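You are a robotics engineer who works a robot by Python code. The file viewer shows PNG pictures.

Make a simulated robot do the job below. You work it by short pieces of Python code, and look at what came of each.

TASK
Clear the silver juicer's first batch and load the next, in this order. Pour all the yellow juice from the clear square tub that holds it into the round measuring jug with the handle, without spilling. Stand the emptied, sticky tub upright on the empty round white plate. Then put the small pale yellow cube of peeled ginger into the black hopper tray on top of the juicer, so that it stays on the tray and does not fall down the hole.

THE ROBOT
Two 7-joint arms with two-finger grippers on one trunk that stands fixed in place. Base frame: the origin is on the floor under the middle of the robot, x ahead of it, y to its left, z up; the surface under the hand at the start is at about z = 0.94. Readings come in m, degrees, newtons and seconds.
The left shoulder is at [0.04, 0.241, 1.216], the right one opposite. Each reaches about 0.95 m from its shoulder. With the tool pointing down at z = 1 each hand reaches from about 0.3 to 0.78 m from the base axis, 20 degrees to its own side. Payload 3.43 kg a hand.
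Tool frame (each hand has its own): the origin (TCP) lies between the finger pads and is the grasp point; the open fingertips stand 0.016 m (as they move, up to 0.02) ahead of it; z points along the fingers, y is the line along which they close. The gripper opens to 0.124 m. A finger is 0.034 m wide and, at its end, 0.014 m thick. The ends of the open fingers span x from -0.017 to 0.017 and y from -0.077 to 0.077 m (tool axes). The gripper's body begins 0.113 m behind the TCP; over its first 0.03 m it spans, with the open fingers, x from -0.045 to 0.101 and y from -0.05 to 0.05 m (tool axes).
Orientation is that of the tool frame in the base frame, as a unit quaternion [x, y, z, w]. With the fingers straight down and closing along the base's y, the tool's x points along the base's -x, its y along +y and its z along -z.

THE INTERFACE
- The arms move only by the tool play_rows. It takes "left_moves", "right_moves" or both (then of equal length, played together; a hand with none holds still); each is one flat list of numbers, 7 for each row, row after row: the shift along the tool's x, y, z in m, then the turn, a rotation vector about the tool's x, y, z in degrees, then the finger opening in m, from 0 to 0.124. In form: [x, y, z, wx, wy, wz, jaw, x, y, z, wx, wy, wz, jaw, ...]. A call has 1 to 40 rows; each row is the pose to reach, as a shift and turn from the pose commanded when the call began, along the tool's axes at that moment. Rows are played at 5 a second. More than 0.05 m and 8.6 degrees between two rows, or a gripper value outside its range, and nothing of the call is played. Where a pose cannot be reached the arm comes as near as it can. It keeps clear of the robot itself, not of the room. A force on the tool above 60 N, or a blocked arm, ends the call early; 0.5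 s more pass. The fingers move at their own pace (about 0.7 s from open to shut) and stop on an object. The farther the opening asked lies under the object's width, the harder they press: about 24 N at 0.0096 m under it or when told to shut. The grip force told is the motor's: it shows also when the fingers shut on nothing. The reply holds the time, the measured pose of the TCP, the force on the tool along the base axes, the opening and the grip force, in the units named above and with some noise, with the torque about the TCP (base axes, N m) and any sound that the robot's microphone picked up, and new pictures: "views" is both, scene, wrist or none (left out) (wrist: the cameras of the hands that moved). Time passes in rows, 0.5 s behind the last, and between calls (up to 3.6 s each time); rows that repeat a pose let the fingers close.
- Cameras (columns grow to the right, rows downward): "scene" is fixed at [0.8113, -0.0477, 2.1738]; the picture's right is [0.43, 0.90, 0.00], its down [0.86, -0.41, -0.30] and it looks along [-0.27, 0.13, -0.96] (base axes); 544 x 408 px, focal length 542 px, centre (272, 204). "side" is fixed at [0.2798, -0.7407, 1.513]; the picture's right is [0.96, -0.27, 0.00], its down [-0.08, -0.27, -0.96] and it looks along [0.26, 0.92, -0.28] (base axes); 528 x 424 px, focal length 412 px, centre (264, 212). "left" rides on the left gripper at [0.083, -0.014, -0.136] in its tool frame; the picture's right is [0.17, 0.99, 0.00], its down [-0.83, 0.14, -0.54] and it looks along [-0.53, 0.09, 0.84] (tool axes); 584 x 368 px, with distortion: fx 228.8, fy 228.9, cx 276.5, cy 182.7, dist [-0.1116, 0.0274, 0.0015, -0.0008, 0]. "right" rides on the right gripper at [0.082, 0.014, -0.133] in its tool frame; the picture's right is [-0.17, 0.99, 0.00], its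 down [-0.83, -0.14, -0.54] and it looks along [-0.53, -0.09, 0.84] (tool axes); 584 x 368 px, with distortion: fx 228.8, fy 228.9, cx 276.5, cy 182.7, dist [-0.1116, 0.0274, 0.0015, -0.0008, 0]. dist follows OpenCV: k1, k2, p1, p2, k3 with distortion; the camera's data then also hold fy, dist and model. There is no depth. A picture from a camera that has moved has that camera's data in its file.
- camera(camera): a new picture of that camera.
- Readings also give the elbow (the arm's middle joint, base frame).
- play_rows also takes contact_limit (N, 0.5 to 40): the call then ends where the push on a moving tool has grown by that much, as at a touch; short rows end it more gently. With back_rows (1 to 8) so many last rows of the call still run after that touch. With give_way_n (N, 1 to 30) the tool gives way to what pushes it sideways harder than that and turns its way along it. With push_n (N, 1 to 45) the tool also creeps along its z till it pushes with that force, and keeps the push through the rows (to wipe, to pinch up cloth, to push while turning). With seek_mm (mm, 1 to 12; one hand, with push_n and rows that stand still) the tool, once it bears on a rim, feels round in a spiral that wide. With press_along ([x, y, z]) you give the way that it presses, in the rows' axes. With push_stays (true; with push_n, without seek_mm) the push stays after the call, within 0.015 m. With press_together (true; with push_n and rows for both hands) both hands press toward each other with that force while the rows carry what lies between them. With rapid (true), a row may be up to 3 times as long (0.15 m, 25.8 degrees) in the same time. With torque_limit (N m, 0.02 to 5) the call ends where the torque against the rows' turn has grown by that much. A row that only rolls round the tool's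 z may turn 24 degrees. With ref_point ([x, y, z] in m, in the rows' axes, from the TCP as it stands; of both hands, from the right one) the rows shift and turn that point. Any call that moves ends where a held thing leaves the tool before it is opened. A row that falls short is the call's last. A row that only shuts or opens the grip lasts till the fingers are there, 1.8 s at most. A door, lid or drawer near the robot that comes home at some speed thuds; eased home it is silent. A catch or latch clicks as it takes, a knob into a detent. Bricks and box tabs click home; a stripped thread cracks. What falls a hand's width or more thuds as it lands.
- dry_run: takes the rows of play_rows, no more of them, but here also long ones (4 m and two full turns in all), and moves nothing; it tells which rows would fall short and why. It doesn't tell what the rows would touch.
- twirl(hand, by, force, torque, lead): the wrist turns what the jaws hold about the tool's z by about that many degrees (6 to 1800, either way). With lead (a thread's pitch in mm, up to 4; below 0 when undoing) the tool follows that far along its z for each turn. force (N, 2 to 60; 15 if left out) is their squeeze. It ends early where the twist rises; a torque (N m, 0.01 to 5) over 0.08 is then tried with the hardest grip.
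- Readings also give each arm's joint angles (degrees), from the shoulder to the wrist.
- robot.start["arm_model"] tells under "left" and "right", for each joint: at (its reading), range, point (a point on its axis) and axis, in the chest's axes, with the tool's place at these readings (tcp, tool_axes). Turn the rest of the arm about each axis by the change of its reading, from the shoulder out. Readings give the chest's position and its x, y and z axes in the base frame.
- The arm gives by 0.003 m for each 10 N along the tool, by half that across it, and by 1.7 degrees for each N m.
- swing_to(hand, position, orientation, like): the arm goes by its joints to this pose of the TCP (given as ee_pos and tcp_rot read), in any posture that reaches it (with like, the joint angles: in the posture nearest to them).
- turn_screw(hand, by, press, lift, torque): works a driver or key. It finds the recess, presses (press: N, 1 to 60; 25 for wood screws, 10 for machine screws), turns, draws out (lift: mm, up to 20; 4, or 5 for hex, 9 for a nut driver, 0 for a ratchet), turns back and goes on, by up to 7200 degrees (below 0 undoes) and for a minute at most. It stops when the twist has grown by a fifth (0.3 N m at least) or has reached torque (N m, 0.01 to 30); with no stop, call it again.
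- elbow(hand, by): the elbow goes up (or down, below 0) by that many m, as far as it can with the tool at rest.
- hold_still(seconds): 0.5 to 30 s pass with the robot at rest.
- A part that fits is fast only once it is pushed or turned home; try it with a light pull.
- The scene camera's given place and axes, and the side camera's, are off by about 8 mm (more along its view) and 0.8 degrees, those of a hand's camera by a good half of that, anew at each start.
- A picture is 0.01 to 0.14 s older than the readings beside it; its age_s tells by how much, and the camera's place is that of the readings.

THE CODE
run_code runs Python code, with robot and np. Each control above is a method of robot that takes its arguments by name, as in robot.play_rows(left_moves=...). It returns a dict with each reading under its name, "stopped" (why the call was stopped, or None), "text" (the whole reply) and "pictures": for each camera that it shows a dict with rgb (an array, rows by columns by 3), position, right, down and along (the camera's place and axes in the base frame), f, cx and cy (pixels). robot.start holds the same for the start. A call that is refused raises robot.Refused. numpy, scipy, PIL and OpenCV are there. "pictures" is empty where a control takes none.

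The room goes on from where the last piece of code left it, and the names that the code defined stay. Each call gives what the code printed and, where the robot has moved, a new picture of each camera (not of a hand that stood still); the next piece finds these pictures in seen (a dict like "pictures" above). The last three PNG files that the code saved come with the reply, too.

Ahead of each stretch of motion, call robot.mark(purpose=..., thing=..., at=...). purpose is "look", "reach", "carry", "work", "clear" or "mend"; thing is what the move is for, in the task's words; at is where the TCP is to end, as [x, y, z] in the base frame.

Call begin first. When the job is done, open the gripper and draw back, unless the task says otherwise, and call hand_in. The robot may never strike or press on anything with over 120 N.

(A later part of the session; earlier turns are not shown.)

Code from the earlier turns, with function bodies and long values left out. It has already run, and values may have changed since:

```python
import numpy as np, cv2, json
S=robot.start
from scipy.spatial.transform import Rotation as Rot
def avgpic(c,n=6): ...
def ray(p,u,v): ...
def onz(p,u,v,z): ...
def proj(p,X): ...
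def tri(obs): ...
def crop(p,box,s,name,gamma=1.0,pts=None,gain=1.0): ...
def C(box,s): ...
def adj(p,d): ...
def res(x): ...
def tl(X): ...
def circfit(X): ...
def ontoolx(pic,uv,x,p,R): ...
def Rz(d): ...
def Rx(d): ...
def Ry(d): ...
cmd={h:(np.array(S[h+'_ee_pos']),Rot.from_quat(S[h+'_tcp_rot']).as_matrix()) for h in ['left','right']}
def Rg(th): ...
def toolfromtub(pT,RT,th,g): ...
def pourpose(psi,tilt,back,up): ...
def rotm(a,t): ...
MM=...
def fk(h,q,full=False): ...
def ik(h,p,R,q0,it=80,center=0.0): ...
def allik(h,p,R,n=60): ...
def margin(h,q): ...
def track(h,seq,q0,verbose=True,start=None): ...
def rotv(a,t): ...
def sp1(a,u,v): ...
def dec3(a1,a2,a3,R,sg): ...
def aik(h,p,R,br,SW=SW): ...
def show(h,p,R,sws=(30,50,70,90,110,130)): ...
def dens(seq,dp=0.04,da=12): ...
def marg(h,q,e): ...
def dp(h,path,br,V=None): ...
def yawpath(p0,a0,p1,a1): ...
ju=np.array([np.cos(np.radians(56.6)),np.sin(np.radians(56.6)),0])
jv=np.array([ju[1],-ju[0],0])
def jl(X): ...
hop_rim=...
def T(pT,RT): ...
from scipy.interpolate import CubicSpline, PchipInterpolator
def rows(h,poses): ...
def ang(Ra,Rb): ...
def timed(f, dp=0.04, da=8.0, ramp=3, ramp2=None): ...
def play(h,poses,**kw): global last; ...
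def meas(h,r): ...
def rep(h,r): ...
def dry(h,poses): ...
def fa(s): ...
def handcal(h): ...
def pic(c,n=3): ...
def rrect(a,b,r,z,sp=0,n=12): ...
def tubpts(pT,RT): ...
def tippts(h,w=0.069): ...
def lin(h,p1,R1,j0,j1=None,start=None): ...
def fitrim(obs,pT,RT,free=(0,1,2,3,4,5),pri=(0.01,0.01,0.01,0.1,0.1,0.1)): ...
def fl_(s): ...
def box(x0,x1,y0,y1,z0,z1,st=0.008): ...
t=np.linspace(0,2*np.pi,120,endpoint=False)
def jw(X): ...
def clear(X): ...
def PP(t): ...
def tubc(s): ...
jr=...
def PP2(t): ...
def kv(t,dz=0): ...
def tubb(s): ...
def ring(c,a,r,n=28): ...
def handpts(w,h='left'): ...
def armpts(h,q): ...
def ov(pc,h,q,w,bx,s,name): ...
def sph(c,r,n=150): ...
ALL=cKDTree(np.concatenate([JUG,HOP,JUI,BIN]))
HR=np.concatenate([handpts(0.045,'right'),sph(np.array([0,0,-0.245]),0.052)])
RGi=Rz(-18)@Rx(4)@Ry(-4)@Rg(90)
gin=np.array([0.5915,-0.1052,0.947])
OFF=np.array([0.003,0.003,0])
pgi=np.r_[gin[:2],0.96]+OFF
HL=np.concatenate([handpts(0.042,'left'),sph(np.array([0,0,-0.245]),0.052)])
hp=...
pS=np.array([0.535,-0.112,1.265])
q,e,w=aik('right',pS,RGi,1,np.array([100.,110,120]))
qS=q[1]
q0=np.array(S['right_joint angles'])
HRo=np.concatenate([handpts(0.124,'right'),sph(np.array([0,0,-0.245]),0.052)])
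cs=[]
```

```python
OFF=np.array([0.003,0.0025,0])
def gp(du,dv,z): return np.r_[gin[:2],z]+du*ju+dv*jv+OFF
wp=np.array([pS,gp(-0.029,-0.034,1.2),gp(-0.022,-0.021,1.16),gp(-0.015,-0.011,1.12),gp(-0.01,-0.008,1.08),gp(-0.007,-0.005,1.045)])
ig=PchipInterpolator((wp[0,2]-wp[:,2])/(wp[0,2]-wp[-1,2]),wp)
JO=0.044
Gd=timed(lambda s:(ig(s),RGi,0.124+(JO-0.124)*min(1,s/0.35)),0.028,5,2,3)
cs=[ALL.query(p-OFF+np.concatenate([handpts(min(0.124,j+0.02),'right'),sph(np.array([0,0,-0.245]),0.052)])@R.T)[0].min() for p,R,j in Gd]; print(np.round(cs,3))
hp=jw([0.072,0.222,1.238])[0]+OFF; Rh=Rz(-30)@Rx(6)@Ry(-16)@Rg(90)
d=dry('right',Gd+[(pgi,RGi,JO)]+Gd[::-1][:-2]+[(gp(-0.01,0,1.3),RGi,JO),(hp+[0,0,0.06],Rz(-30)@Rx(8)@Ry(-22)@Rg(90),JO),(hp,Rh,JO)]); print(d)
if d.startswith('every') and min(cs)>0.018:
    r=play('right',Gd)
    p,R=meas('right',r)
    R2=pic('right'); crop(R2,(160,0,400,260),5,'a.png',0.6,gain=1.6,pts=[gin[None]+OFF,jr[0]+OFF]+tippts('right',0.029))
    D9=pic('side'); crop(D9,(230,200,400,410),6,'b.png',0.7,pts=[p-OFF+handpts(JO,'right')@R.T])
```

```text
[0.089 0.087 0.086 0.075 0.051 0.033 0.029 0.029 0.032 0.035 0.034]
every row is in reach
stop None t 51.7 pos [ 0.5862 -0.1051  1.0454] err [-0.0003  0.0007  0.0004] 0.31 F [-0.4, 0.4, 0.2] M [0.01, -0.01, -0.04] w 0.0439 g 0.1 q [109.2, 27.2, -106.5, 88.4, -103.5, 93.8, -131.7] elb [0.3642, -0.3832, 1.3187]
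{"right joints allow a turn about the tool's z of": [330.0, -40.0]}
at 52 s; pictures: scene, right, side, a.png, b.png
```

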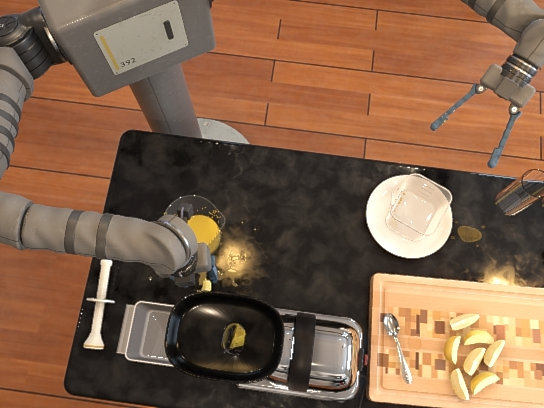

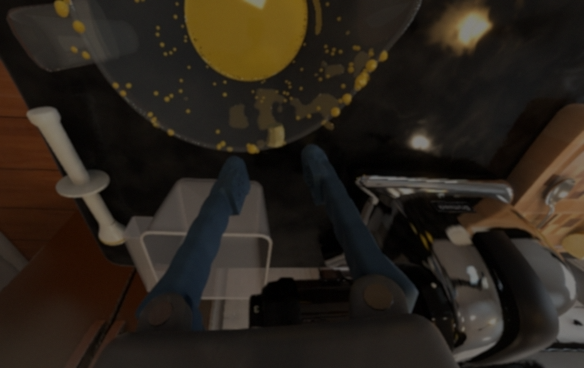

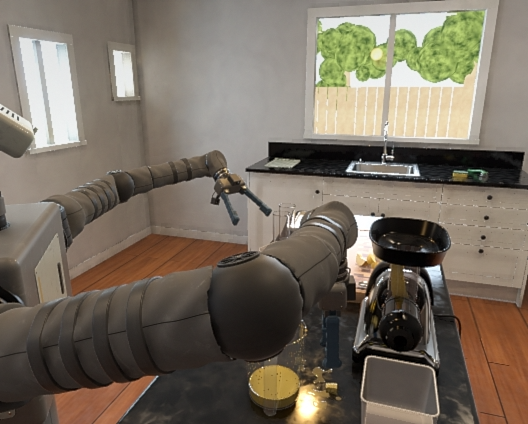

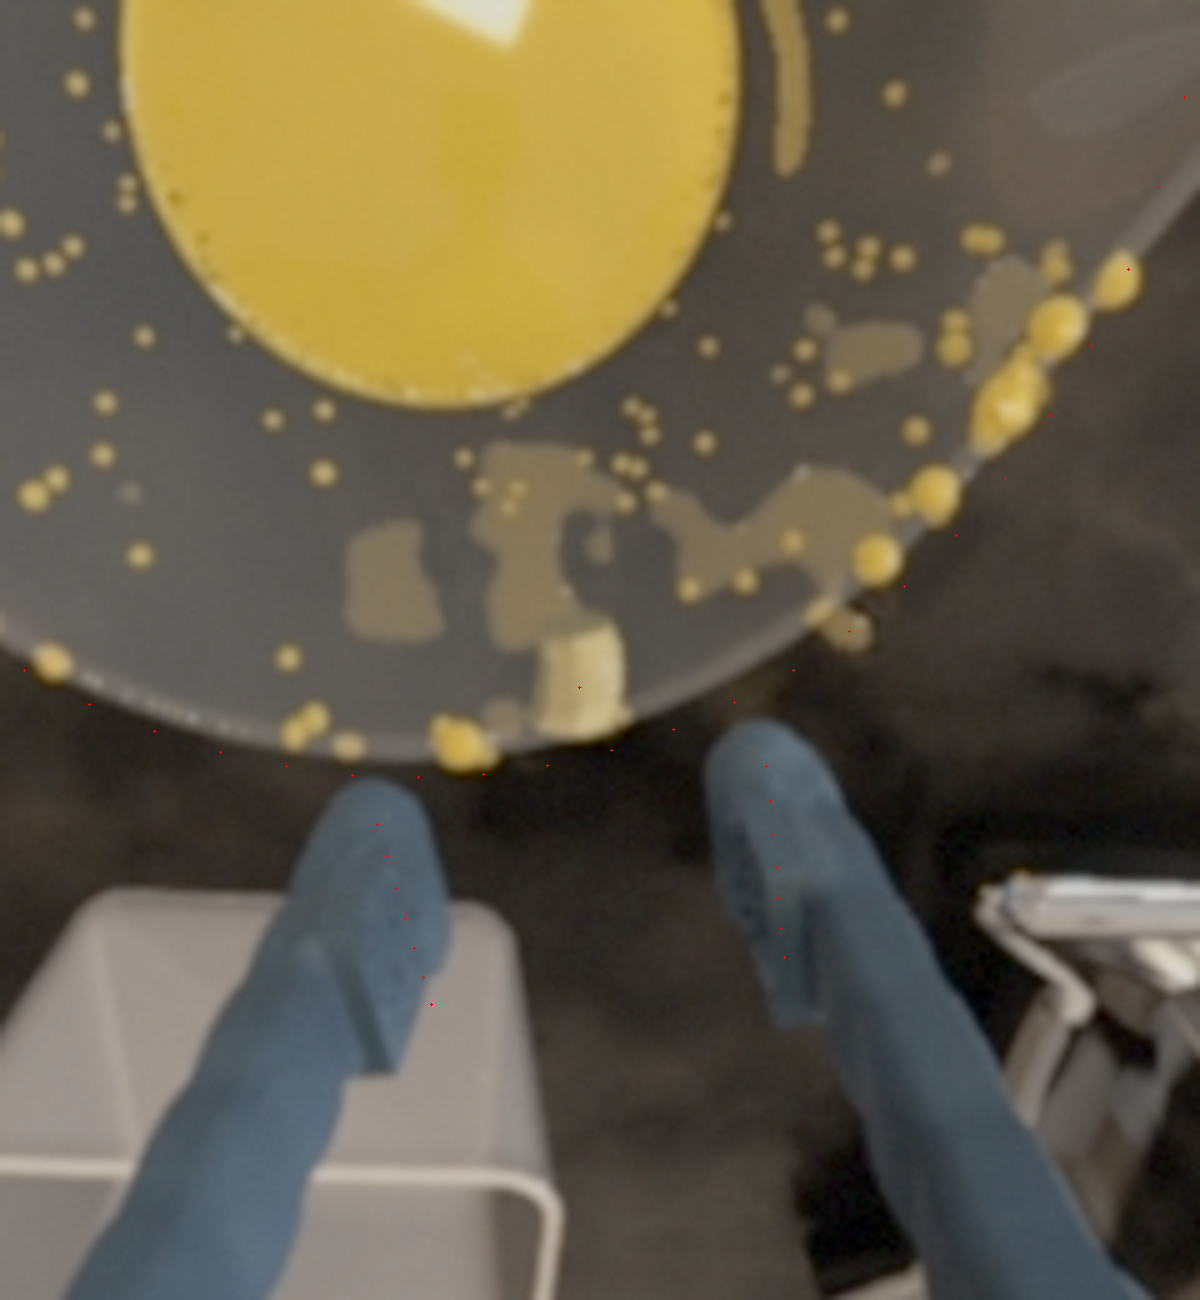

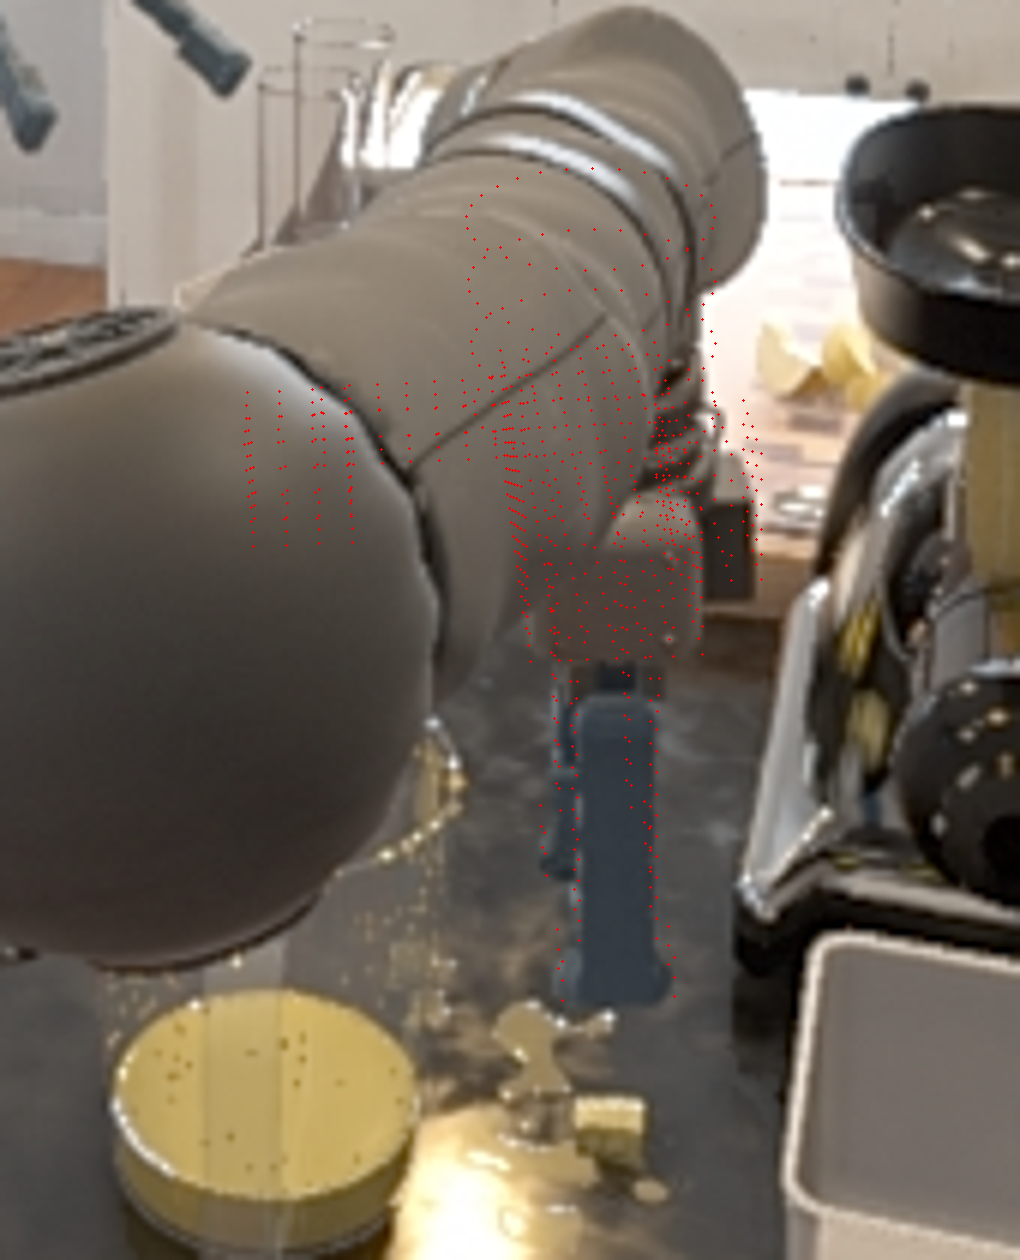

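```python
r10=C((160,0),5)
print([onz(R2,*r10(*uv),0.95) for uv in [(580,680),(540,680),(625,675)]])
RGj=Rz(-18)@Rx(2)@Ry(-4)@Rg(90)
pgi=np.array([0.5938,-0.1025,0.966])
f_=lin('right',pgi,RGj,JO,0.036)
Ge=[f_(s) for s in (0.25,0.5,0.75,1)]
Ge=[(p,R,0.036) for p,R,j in Ge]+[(pgi-[0,0,d],RGj,0.036) for d in (0.002,0.0035,0.005,0.0065,0.008,0.009)]
print([round(ALL.query(p-OFF+HR@R.T)[0].min(),3) for p,R,j in Ge],dry('right',Ge))
r=play('right',Ge,contact_limit=2.5)
p,R=meas('right',r)
R3=pic('right'); crop(R3,(200,100,360,260),7,'a.png',0.6,gain=1.6)
D10=pic('side'); crop(D10,(270,310,390,420),9,'b.png',0.7)
```

```text
[array([ 0.5918, -0.1014,  0.95  ]), array([ 0.5874, -0.109 ,  0.95  ]), array([ 0.5956, -0.0923,  0.95  ])]
[np.float64(0.026), np.float64(0.023), np.float64(0.024), np.float64(0.017), np.float64(0.017), np.float64(0.017), np.float64(0.017), np.float64(0.017), np.float64(0.017), np.float64(0.017)] every row is in reach
stop stopped in row 9 (right hand): the force on the tool changed by as much as was asked; the commanded pose now lies on the row's line, as far along as the tool got t 56.4 pos [ 0.5942 -0.1015  0.9602] err [0. 0. 0.] 0.0 F [-0.8, -0.2, 0.4] M [0.02, 0.01, -0.02] w 0.0359 g 0.1 q [101.8, 24.4, -109.3, 86.3, -107.3, 87.9, -128.0] elb [0.3836, -0.3659, 1.2767]
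{"right joints allow a turn about the tool's z of": [320.0, -40.0], 'stopped in row 9 (right hand)': "the force on the tool changed by as much as was asked; the commanded pose now lies on the row's line, as far along as the tool got"}
at 56 s; pictures: scene, right, side, a.png, b.png
```

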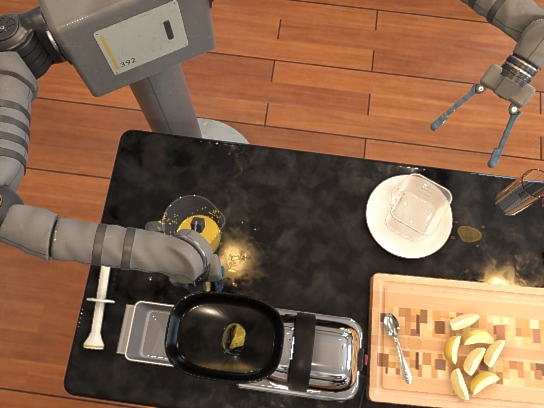

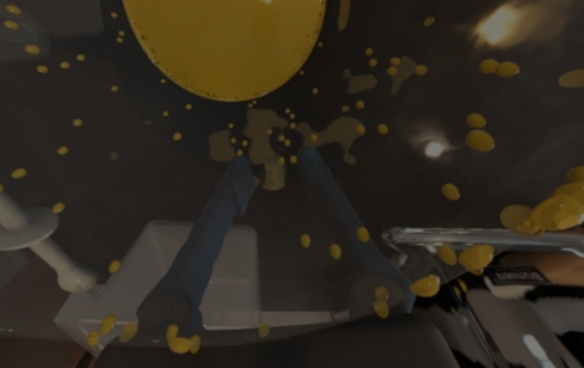

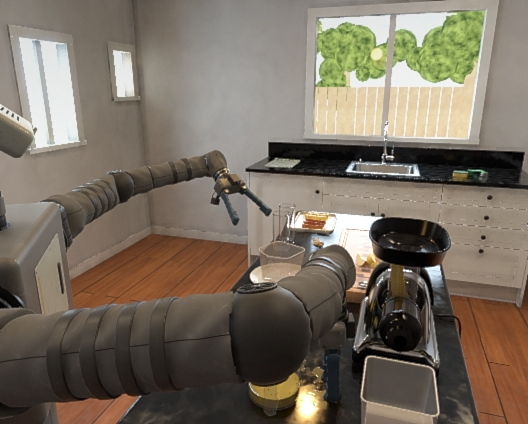

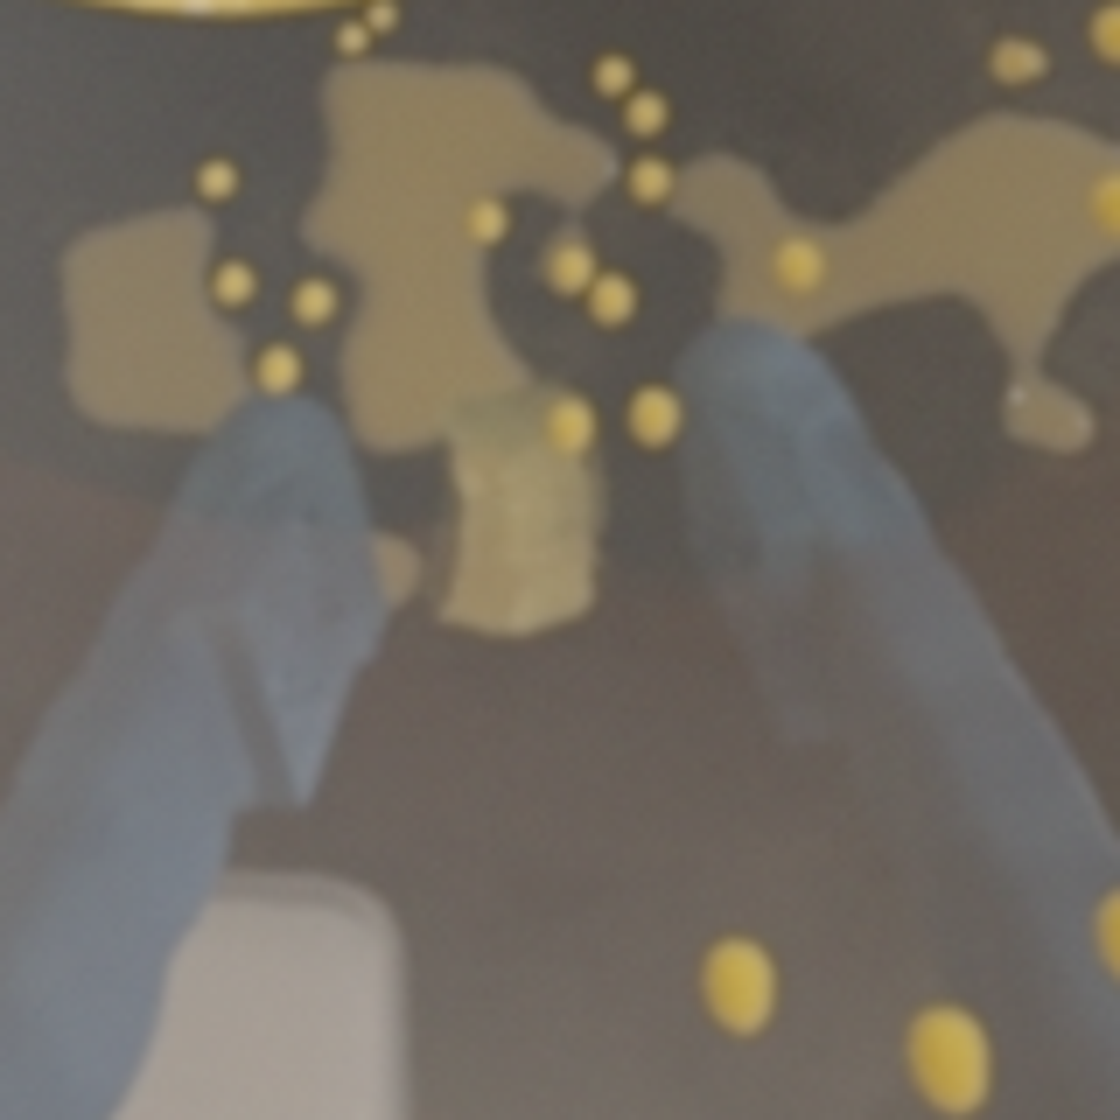

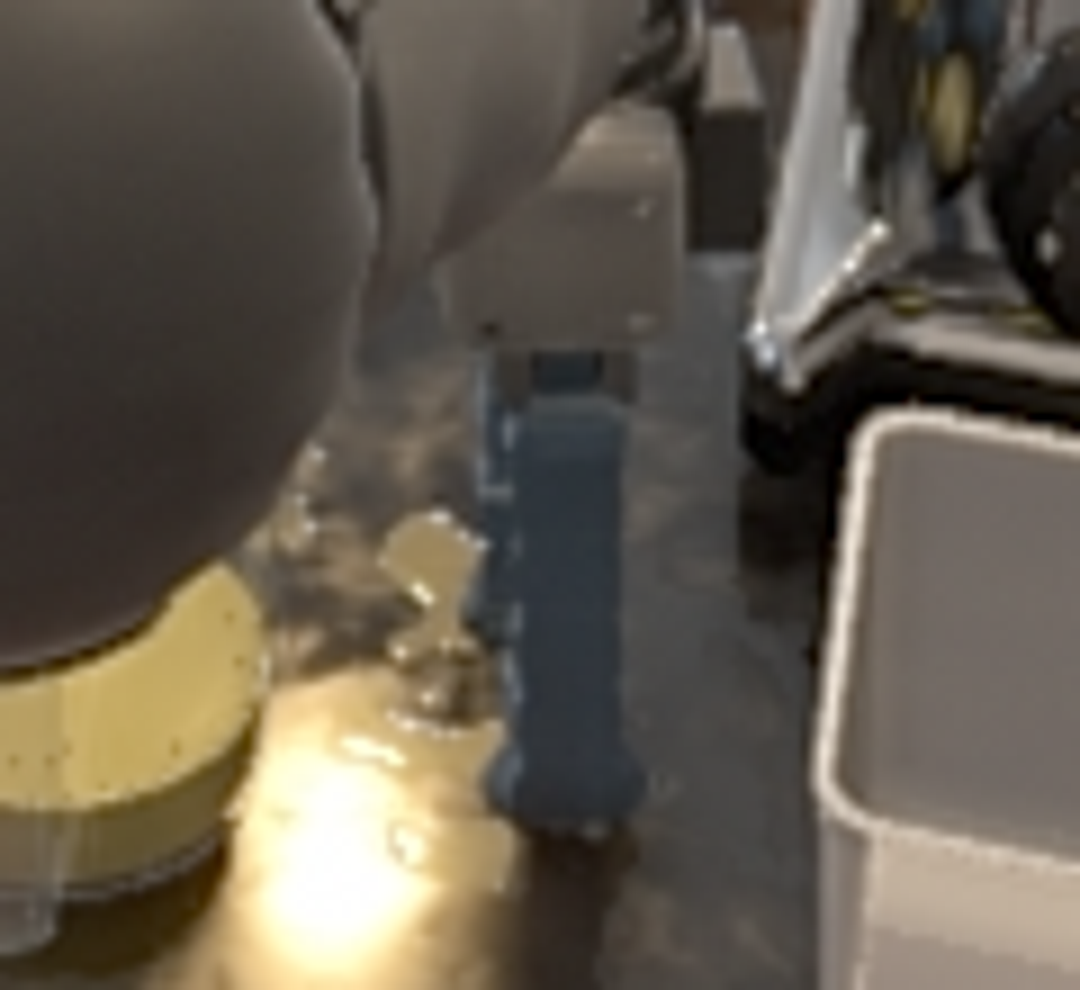

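```python
cmd['right']=(np.array([pgi[0],pgi[1],0.9602]),RGj.copy())
p0,R0=cmd['right']; JC=0.012
r=play('right',[(p0,R0,0.024),(p0,R0,JC)])
R4=pic('right'); crop(R4,(200,100,360,260),7,'a.png',0.6,gain=1.6)
```

```text
stop None t 57.6 pos [ 0.5941 -0.1015  0.9601] err [ 0.0003  0.001  -0.0001] 0.15 F [1.0, -0.3, -0.5] M [0.0, -0.01, -0.02] w 0.0219 g 20.7 q [101.8, 24.4, -109.3, 86.3, -107.3, 87.9, -128.0] elb [0.3836, -0.3659, 1.2767]
{'left_mean force': [0.15, -0.17, -0.03], 'right_mean force': [0.05, 0.03, 0.03], "right joints allow a turn about the tool's z of": [320.0, -40.0]}
at 58 s; pictures: scene, right, side, a.png
```

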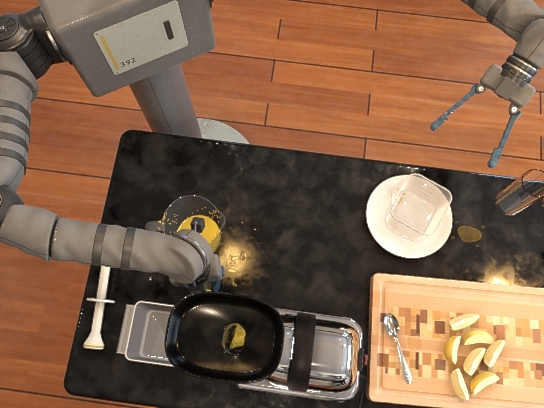

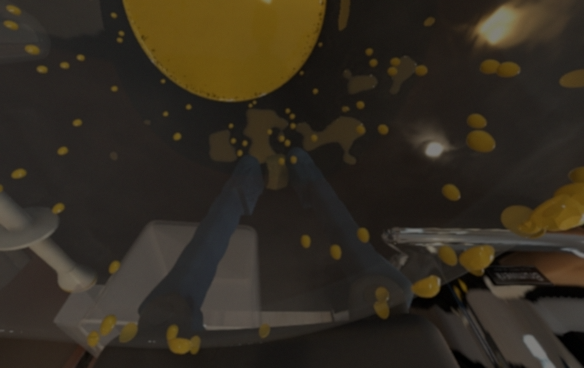

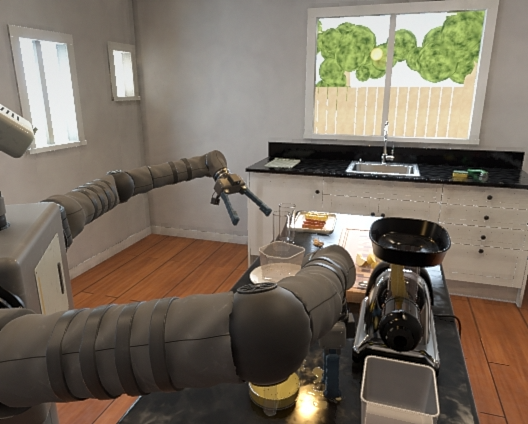

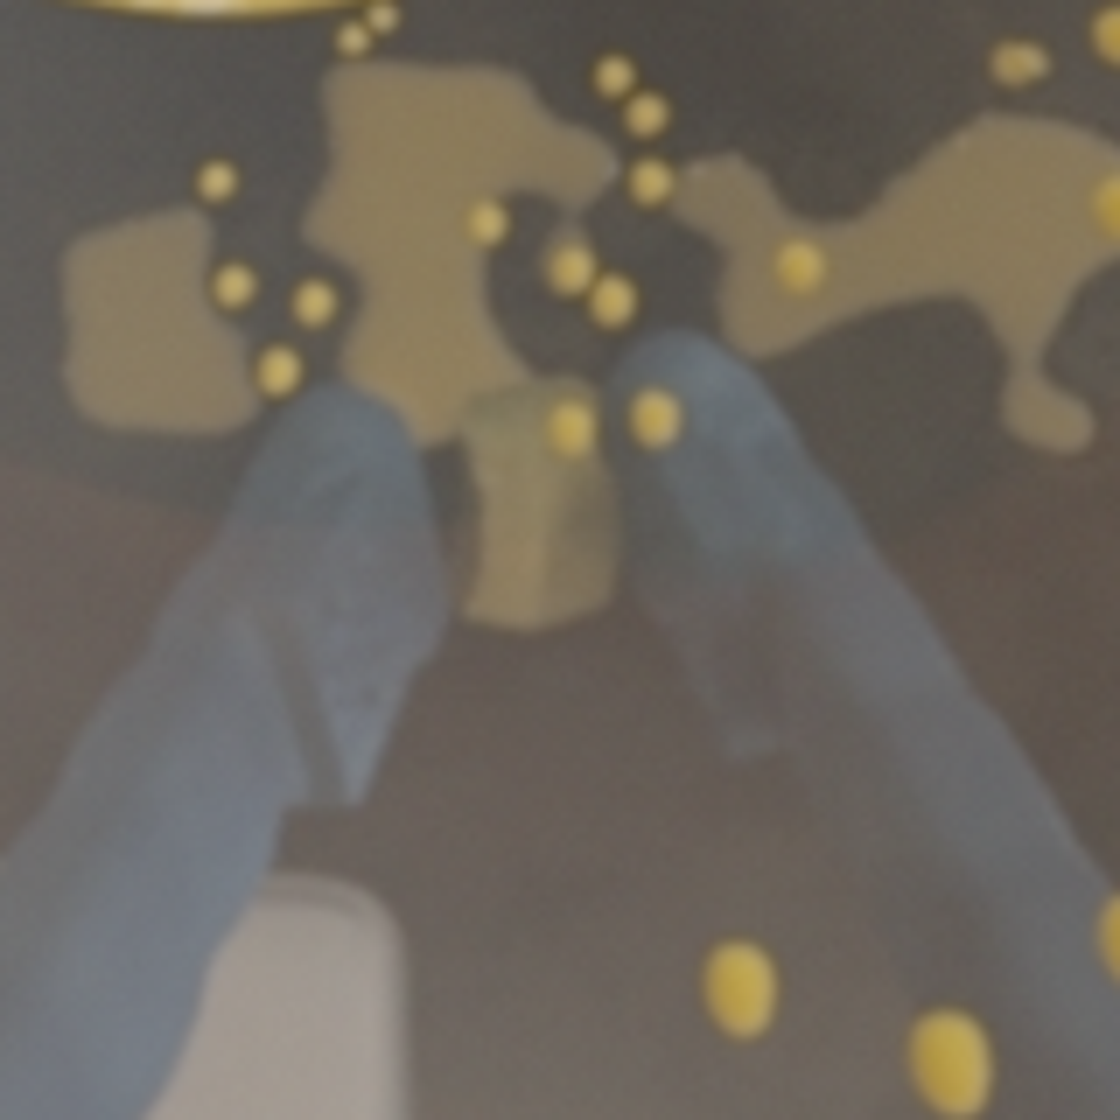

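```python
hp=jw([0.074,0.224,1.238])[0]+OFF
p0=cmd['right'][0]
W=np.array([[*p0,-18,2,-4],[*gp(-0.003,-0.002,1.0),-18,3,-4],[*gp(-0.009,-0.008,1.07),-18,4,-4],[*gp(-0.01,-0.01,1.13),-18,4,-6],[*gp(0,-0.002,1.22),-21,4,-11],[*jw([0.05,0.135,1.293])[0]+OFF,-25,4,-16],[*jw([0.066,0.192,1.304])[0]+OFF,-29,4,-19],[*(hp+[-0.002,0.001,0.045]),-30,3,-17],[*(hp+[0,0,0.022]),-30,3,-15]])
sL=np.r_[0,np.cumsum(np.linalg.norm(np.diff(W[:,:3],axis=0),axis=1))]; ih=PchipInterpolator(sL/sL[-1],W)
def fh(s): v=ih(s); return v[:3],Rz(v[3])@Rx(v[4])@Ry(v[5])@Rg(90),JC
Hc=timed(fh,0.028,5,3,5)
HRc=np.concatenate([handpts(0.022,'right'),sph(np.array([0,0,-0.245]),0.052),box(-0.012,0.012,-0.01,0.01,0.005,0.021)])
cs=[ALL.query(p-OFF+HRc@R.T)[0].min() for p,R,j in Hc]; print(len(Hc),np.round(cs,3))
Rh=Rz(-30)@Rx(2)@Ry(-13)@Rg(90)
d=dry('right',Hc+[(hp,Rh,JC)]); print(d,np.round([aik('right',p,R,1,np.array([110.]))[0][0] for p,R,j in Hc[-9:]+[(hp,Rh,JC)]]))
if d.startswith('every') and min(cs[:-4])>0.015 and min(cs)>0.01:
    robot.mark(purpose='carry',thing='ginger cube into the black hopper tray',at=[float(x) for x in hp])
    r=play('right',Hc)
    hole=jw(np.c_[0.132+0.022*np.cos(t),0.225+0.028*np.sin(t),np.full(120,1.215)][::4])
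    R5=pic('right'); crop(R5,(140,40,460,320),4,'a.png',0.55,gain=1.8,pts=[hole+OFF,hop_rim+OFF,np.array([[hp[0],hp[1],1.218]])])
    S11=pic('scene'); crop(S11,(110,230,300,400),5,'b.png',0.7,pts=tippts('right',0.018))
    D11=pic('side'); crop(D11,(340,160,480,300),7,'c.png',0.6)
```

```text
21 [0.018 0.021 0.022 0.027 0.031 0.027 0.028 0.031 0.047 0.054 0.042 0.029 0.017 0.022 0.021 0.029 0.032 0.029 0.026 0.024 0.024]
every row is in reach [[ 127.   19. -102.   71. -108.  115. -144.]
 [ 127.   16. -102.   65. -111.  118. -147.]
 [ 126.   14. -102.   59. -114.  119. -150.]
 [ 125.   11. -103.   50. -116.  119. -154.]
 [ 123.    7. -103.   41. -118.  120. -159.]
 [ 121.    4. -104.   34. -118.  121. -164.]
 [ 120.    5. -104.   34. -117.  120. -163.]
 [ 119.    5. -105.   35. -116.  119. -162.]
 [ 119.    5. -105.   35. -116.  119. -162.]
 [ 117.    5. -105.   35. -115.  119. -163.]]
stop None t 62.2 pos [ 0.7115 -0.1314  1.2614] err [-0.0008  0.0011  0.0014] 0.23 F [0.1, 0.1, 0.3] M [0.01, -0.04, -0.02] w 0.0219 g 20.1 q [122.0, 4.0, -115.5, 34.9, -102.9, 114.5, -161.1] elb [0.3594, -0.24, 1.3985]
{"right joints allow a turn about the tool's z of": [340.0, -10.0]}
at 62 s; pictures: scene, right, side, a.png, b.png, c.png
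```

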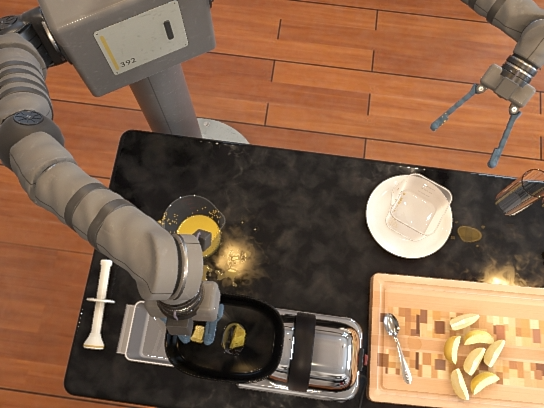

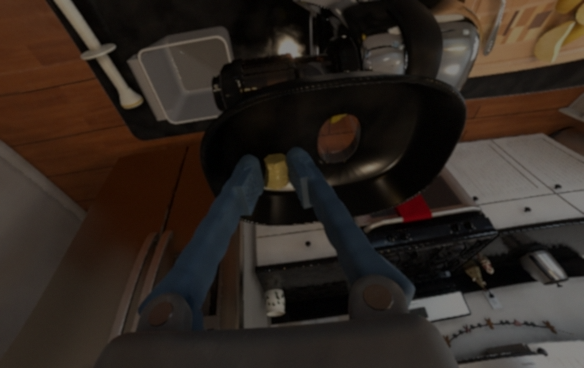

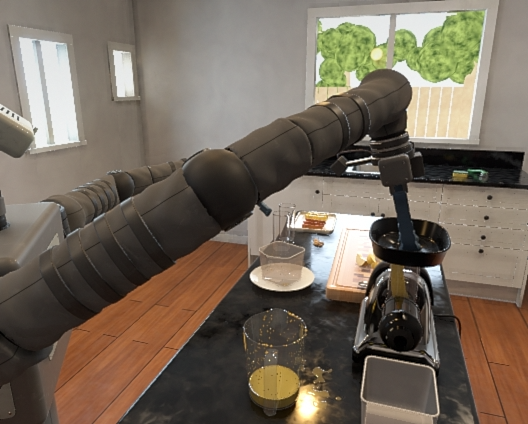

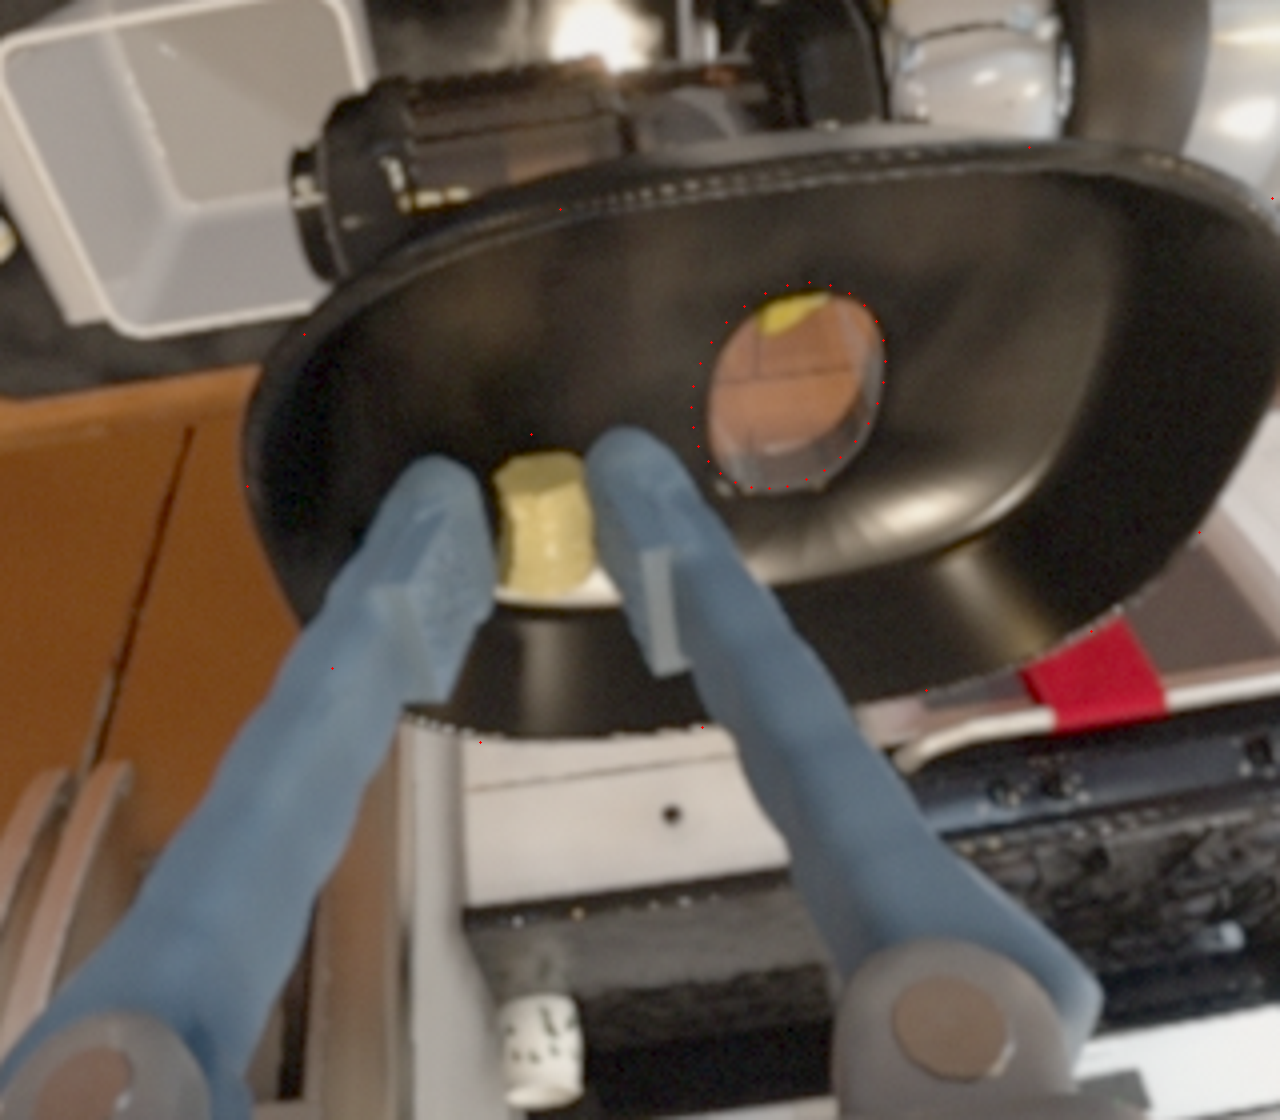

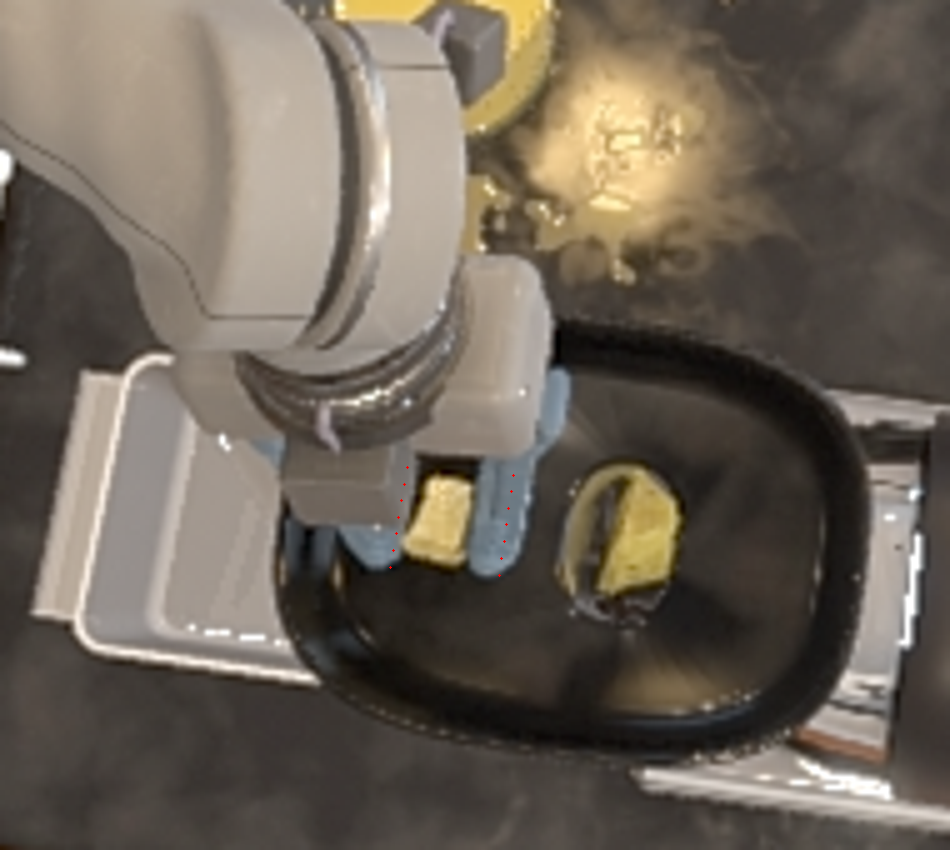

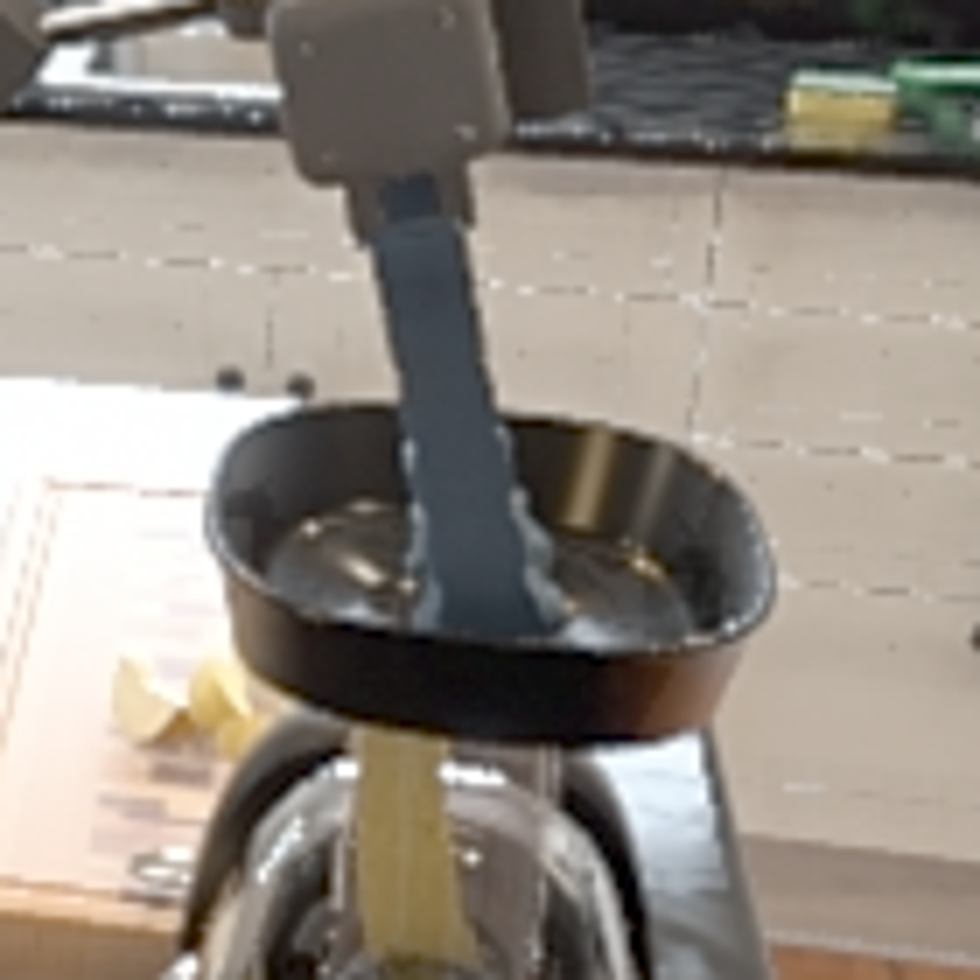

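```python
p0,R0=cmd['right']
Hd=[(p0+[0,0,-d],R0,JC) for d in (0.003,0.006,0.008,0.010,0.012,0.014,0.016,0.018,0.020,0.022,0.024,0.026,0.028)]
d=dry('right',Hd); print(d)
if d.startswith('every'):
    r=play('right',Hd,contact_limit=2.5)
    crop(pic('right'),(140,40,460,320),4,'a.png',0.55,gain=1.8)
    crop(pic('scene'),(140,270,300,400),6,'b.png',0.7)
```

```text
every row is in reach
stop stopped in row 8 (right hand): the force on the tool changed by as much as was asked; the commanded pose now lies on the row's line, as far along as the tool got t 64.3 pos [ 0.7112 -0.1325  1.248 ] err [0. 0. 0.] 0.0 F [-0.5, 0.0, -0.2] M [0.01, 0.01, 0.01] w 0.0214 g 20.4 q [121.5, 5.9, -114.7, 39.1, -102.9, 112.3, -157.6] elb [0.3574, -0.2497, 1.396]
{"right joints allow a turn about the tool's z of": [340.0, -10.0], 'stopped in row 8 (right hand)': "the force on the tool changed by as much as was asked; the commanded pose now lies on the row's line, as far along as the tool got"}
at 64 s; pictures: scene, right, side, a.png, b.png
```

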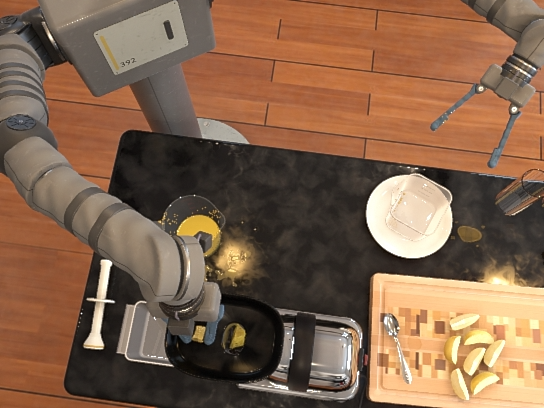

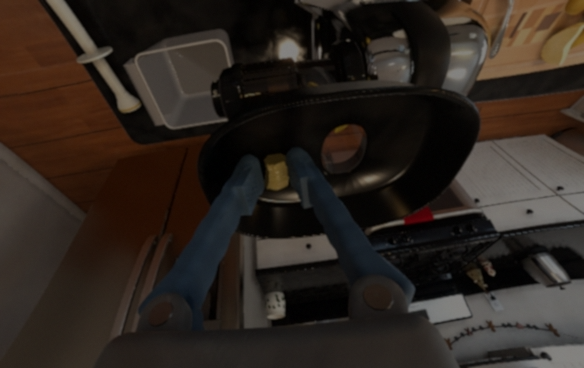

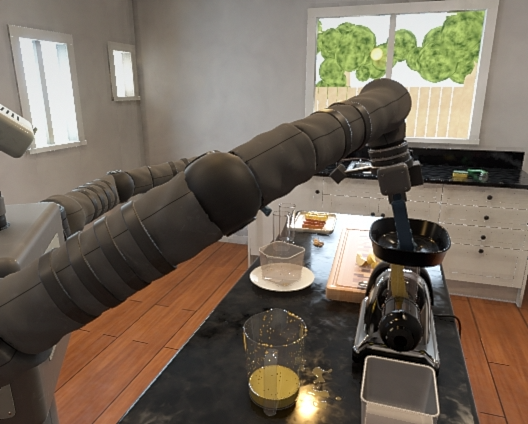

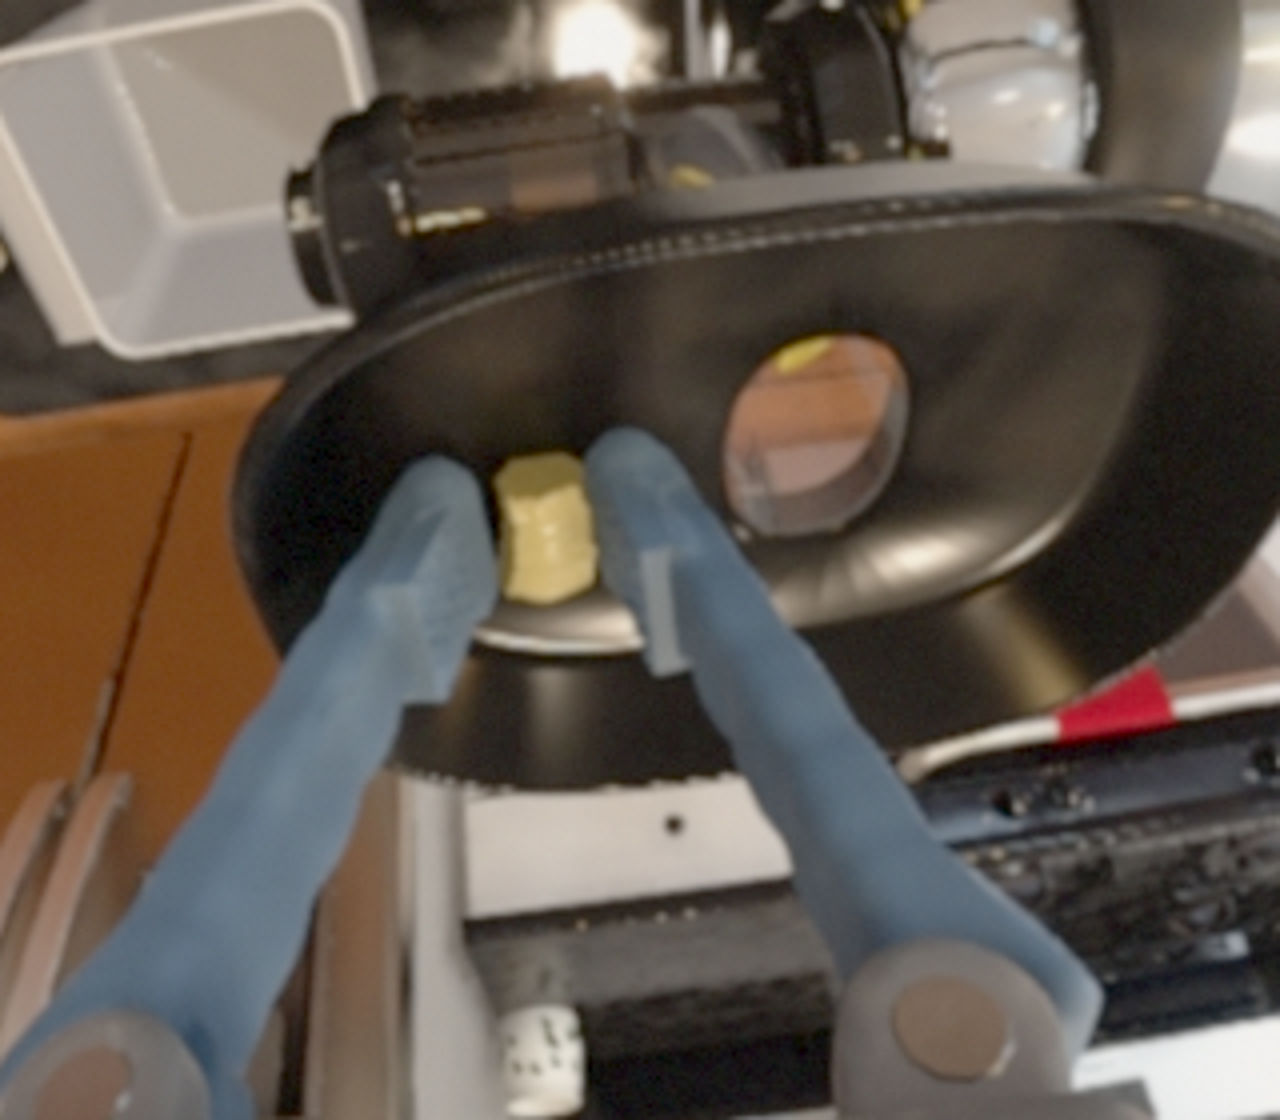

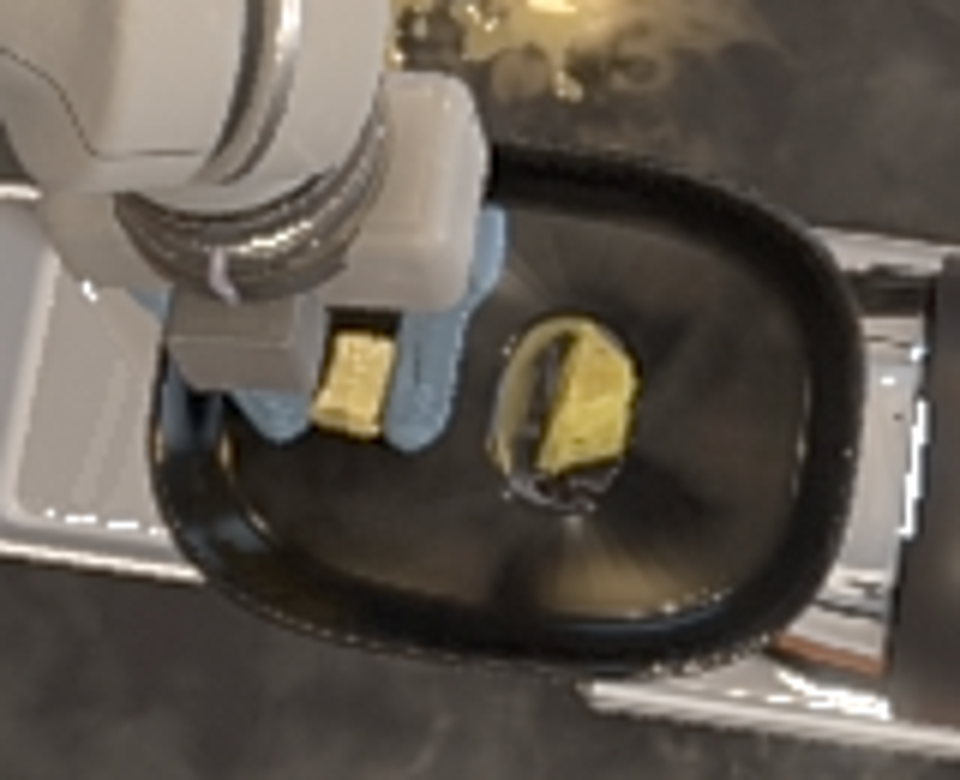

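```python
cmd['right']=(np.array([p0[0],p0[1],1.248]),R0.copy()); p0,R0=cmd['right']
pEnd=np.array([0.58,-0.15,1.36])
robot.mark(purpose='clear',thing='ginger cube on the hopper tray',at=[float(x) for x in pEnd])
r=play('right',[(p0+[0,0,0.0005],R0,0.024),(p0+[0,0,0.001],R0,0.029),(p0+[0,0,0.002],R0,0.034)])
crop(pic('right'),(200,90,380,250),6,'a.png',0.55,gain=1.8)
crop(pic('scene'),(140,270,300,400),6,'b.png',0.7)
```

```text
stop None t 65.7 pos [ 0.7136 -0.1334  1.2488] err [ 0.0013 -0.0009 -0.0012] 0.16 F [0.1, -0.5, -0.3] M [-0.01, 0.01, 0.0] w 0.0336 g 0.2 q [121.5, 5.6, -114.8, 38.3, -102.9, 112.5, -158.2] elb [0.3614, -0.2514, 1.3975]
{"right joints allow a turn about the tool's z of": [340.0, -10.0]}
at 66 s; pictures: scene, right, side, a.png, b.png
```

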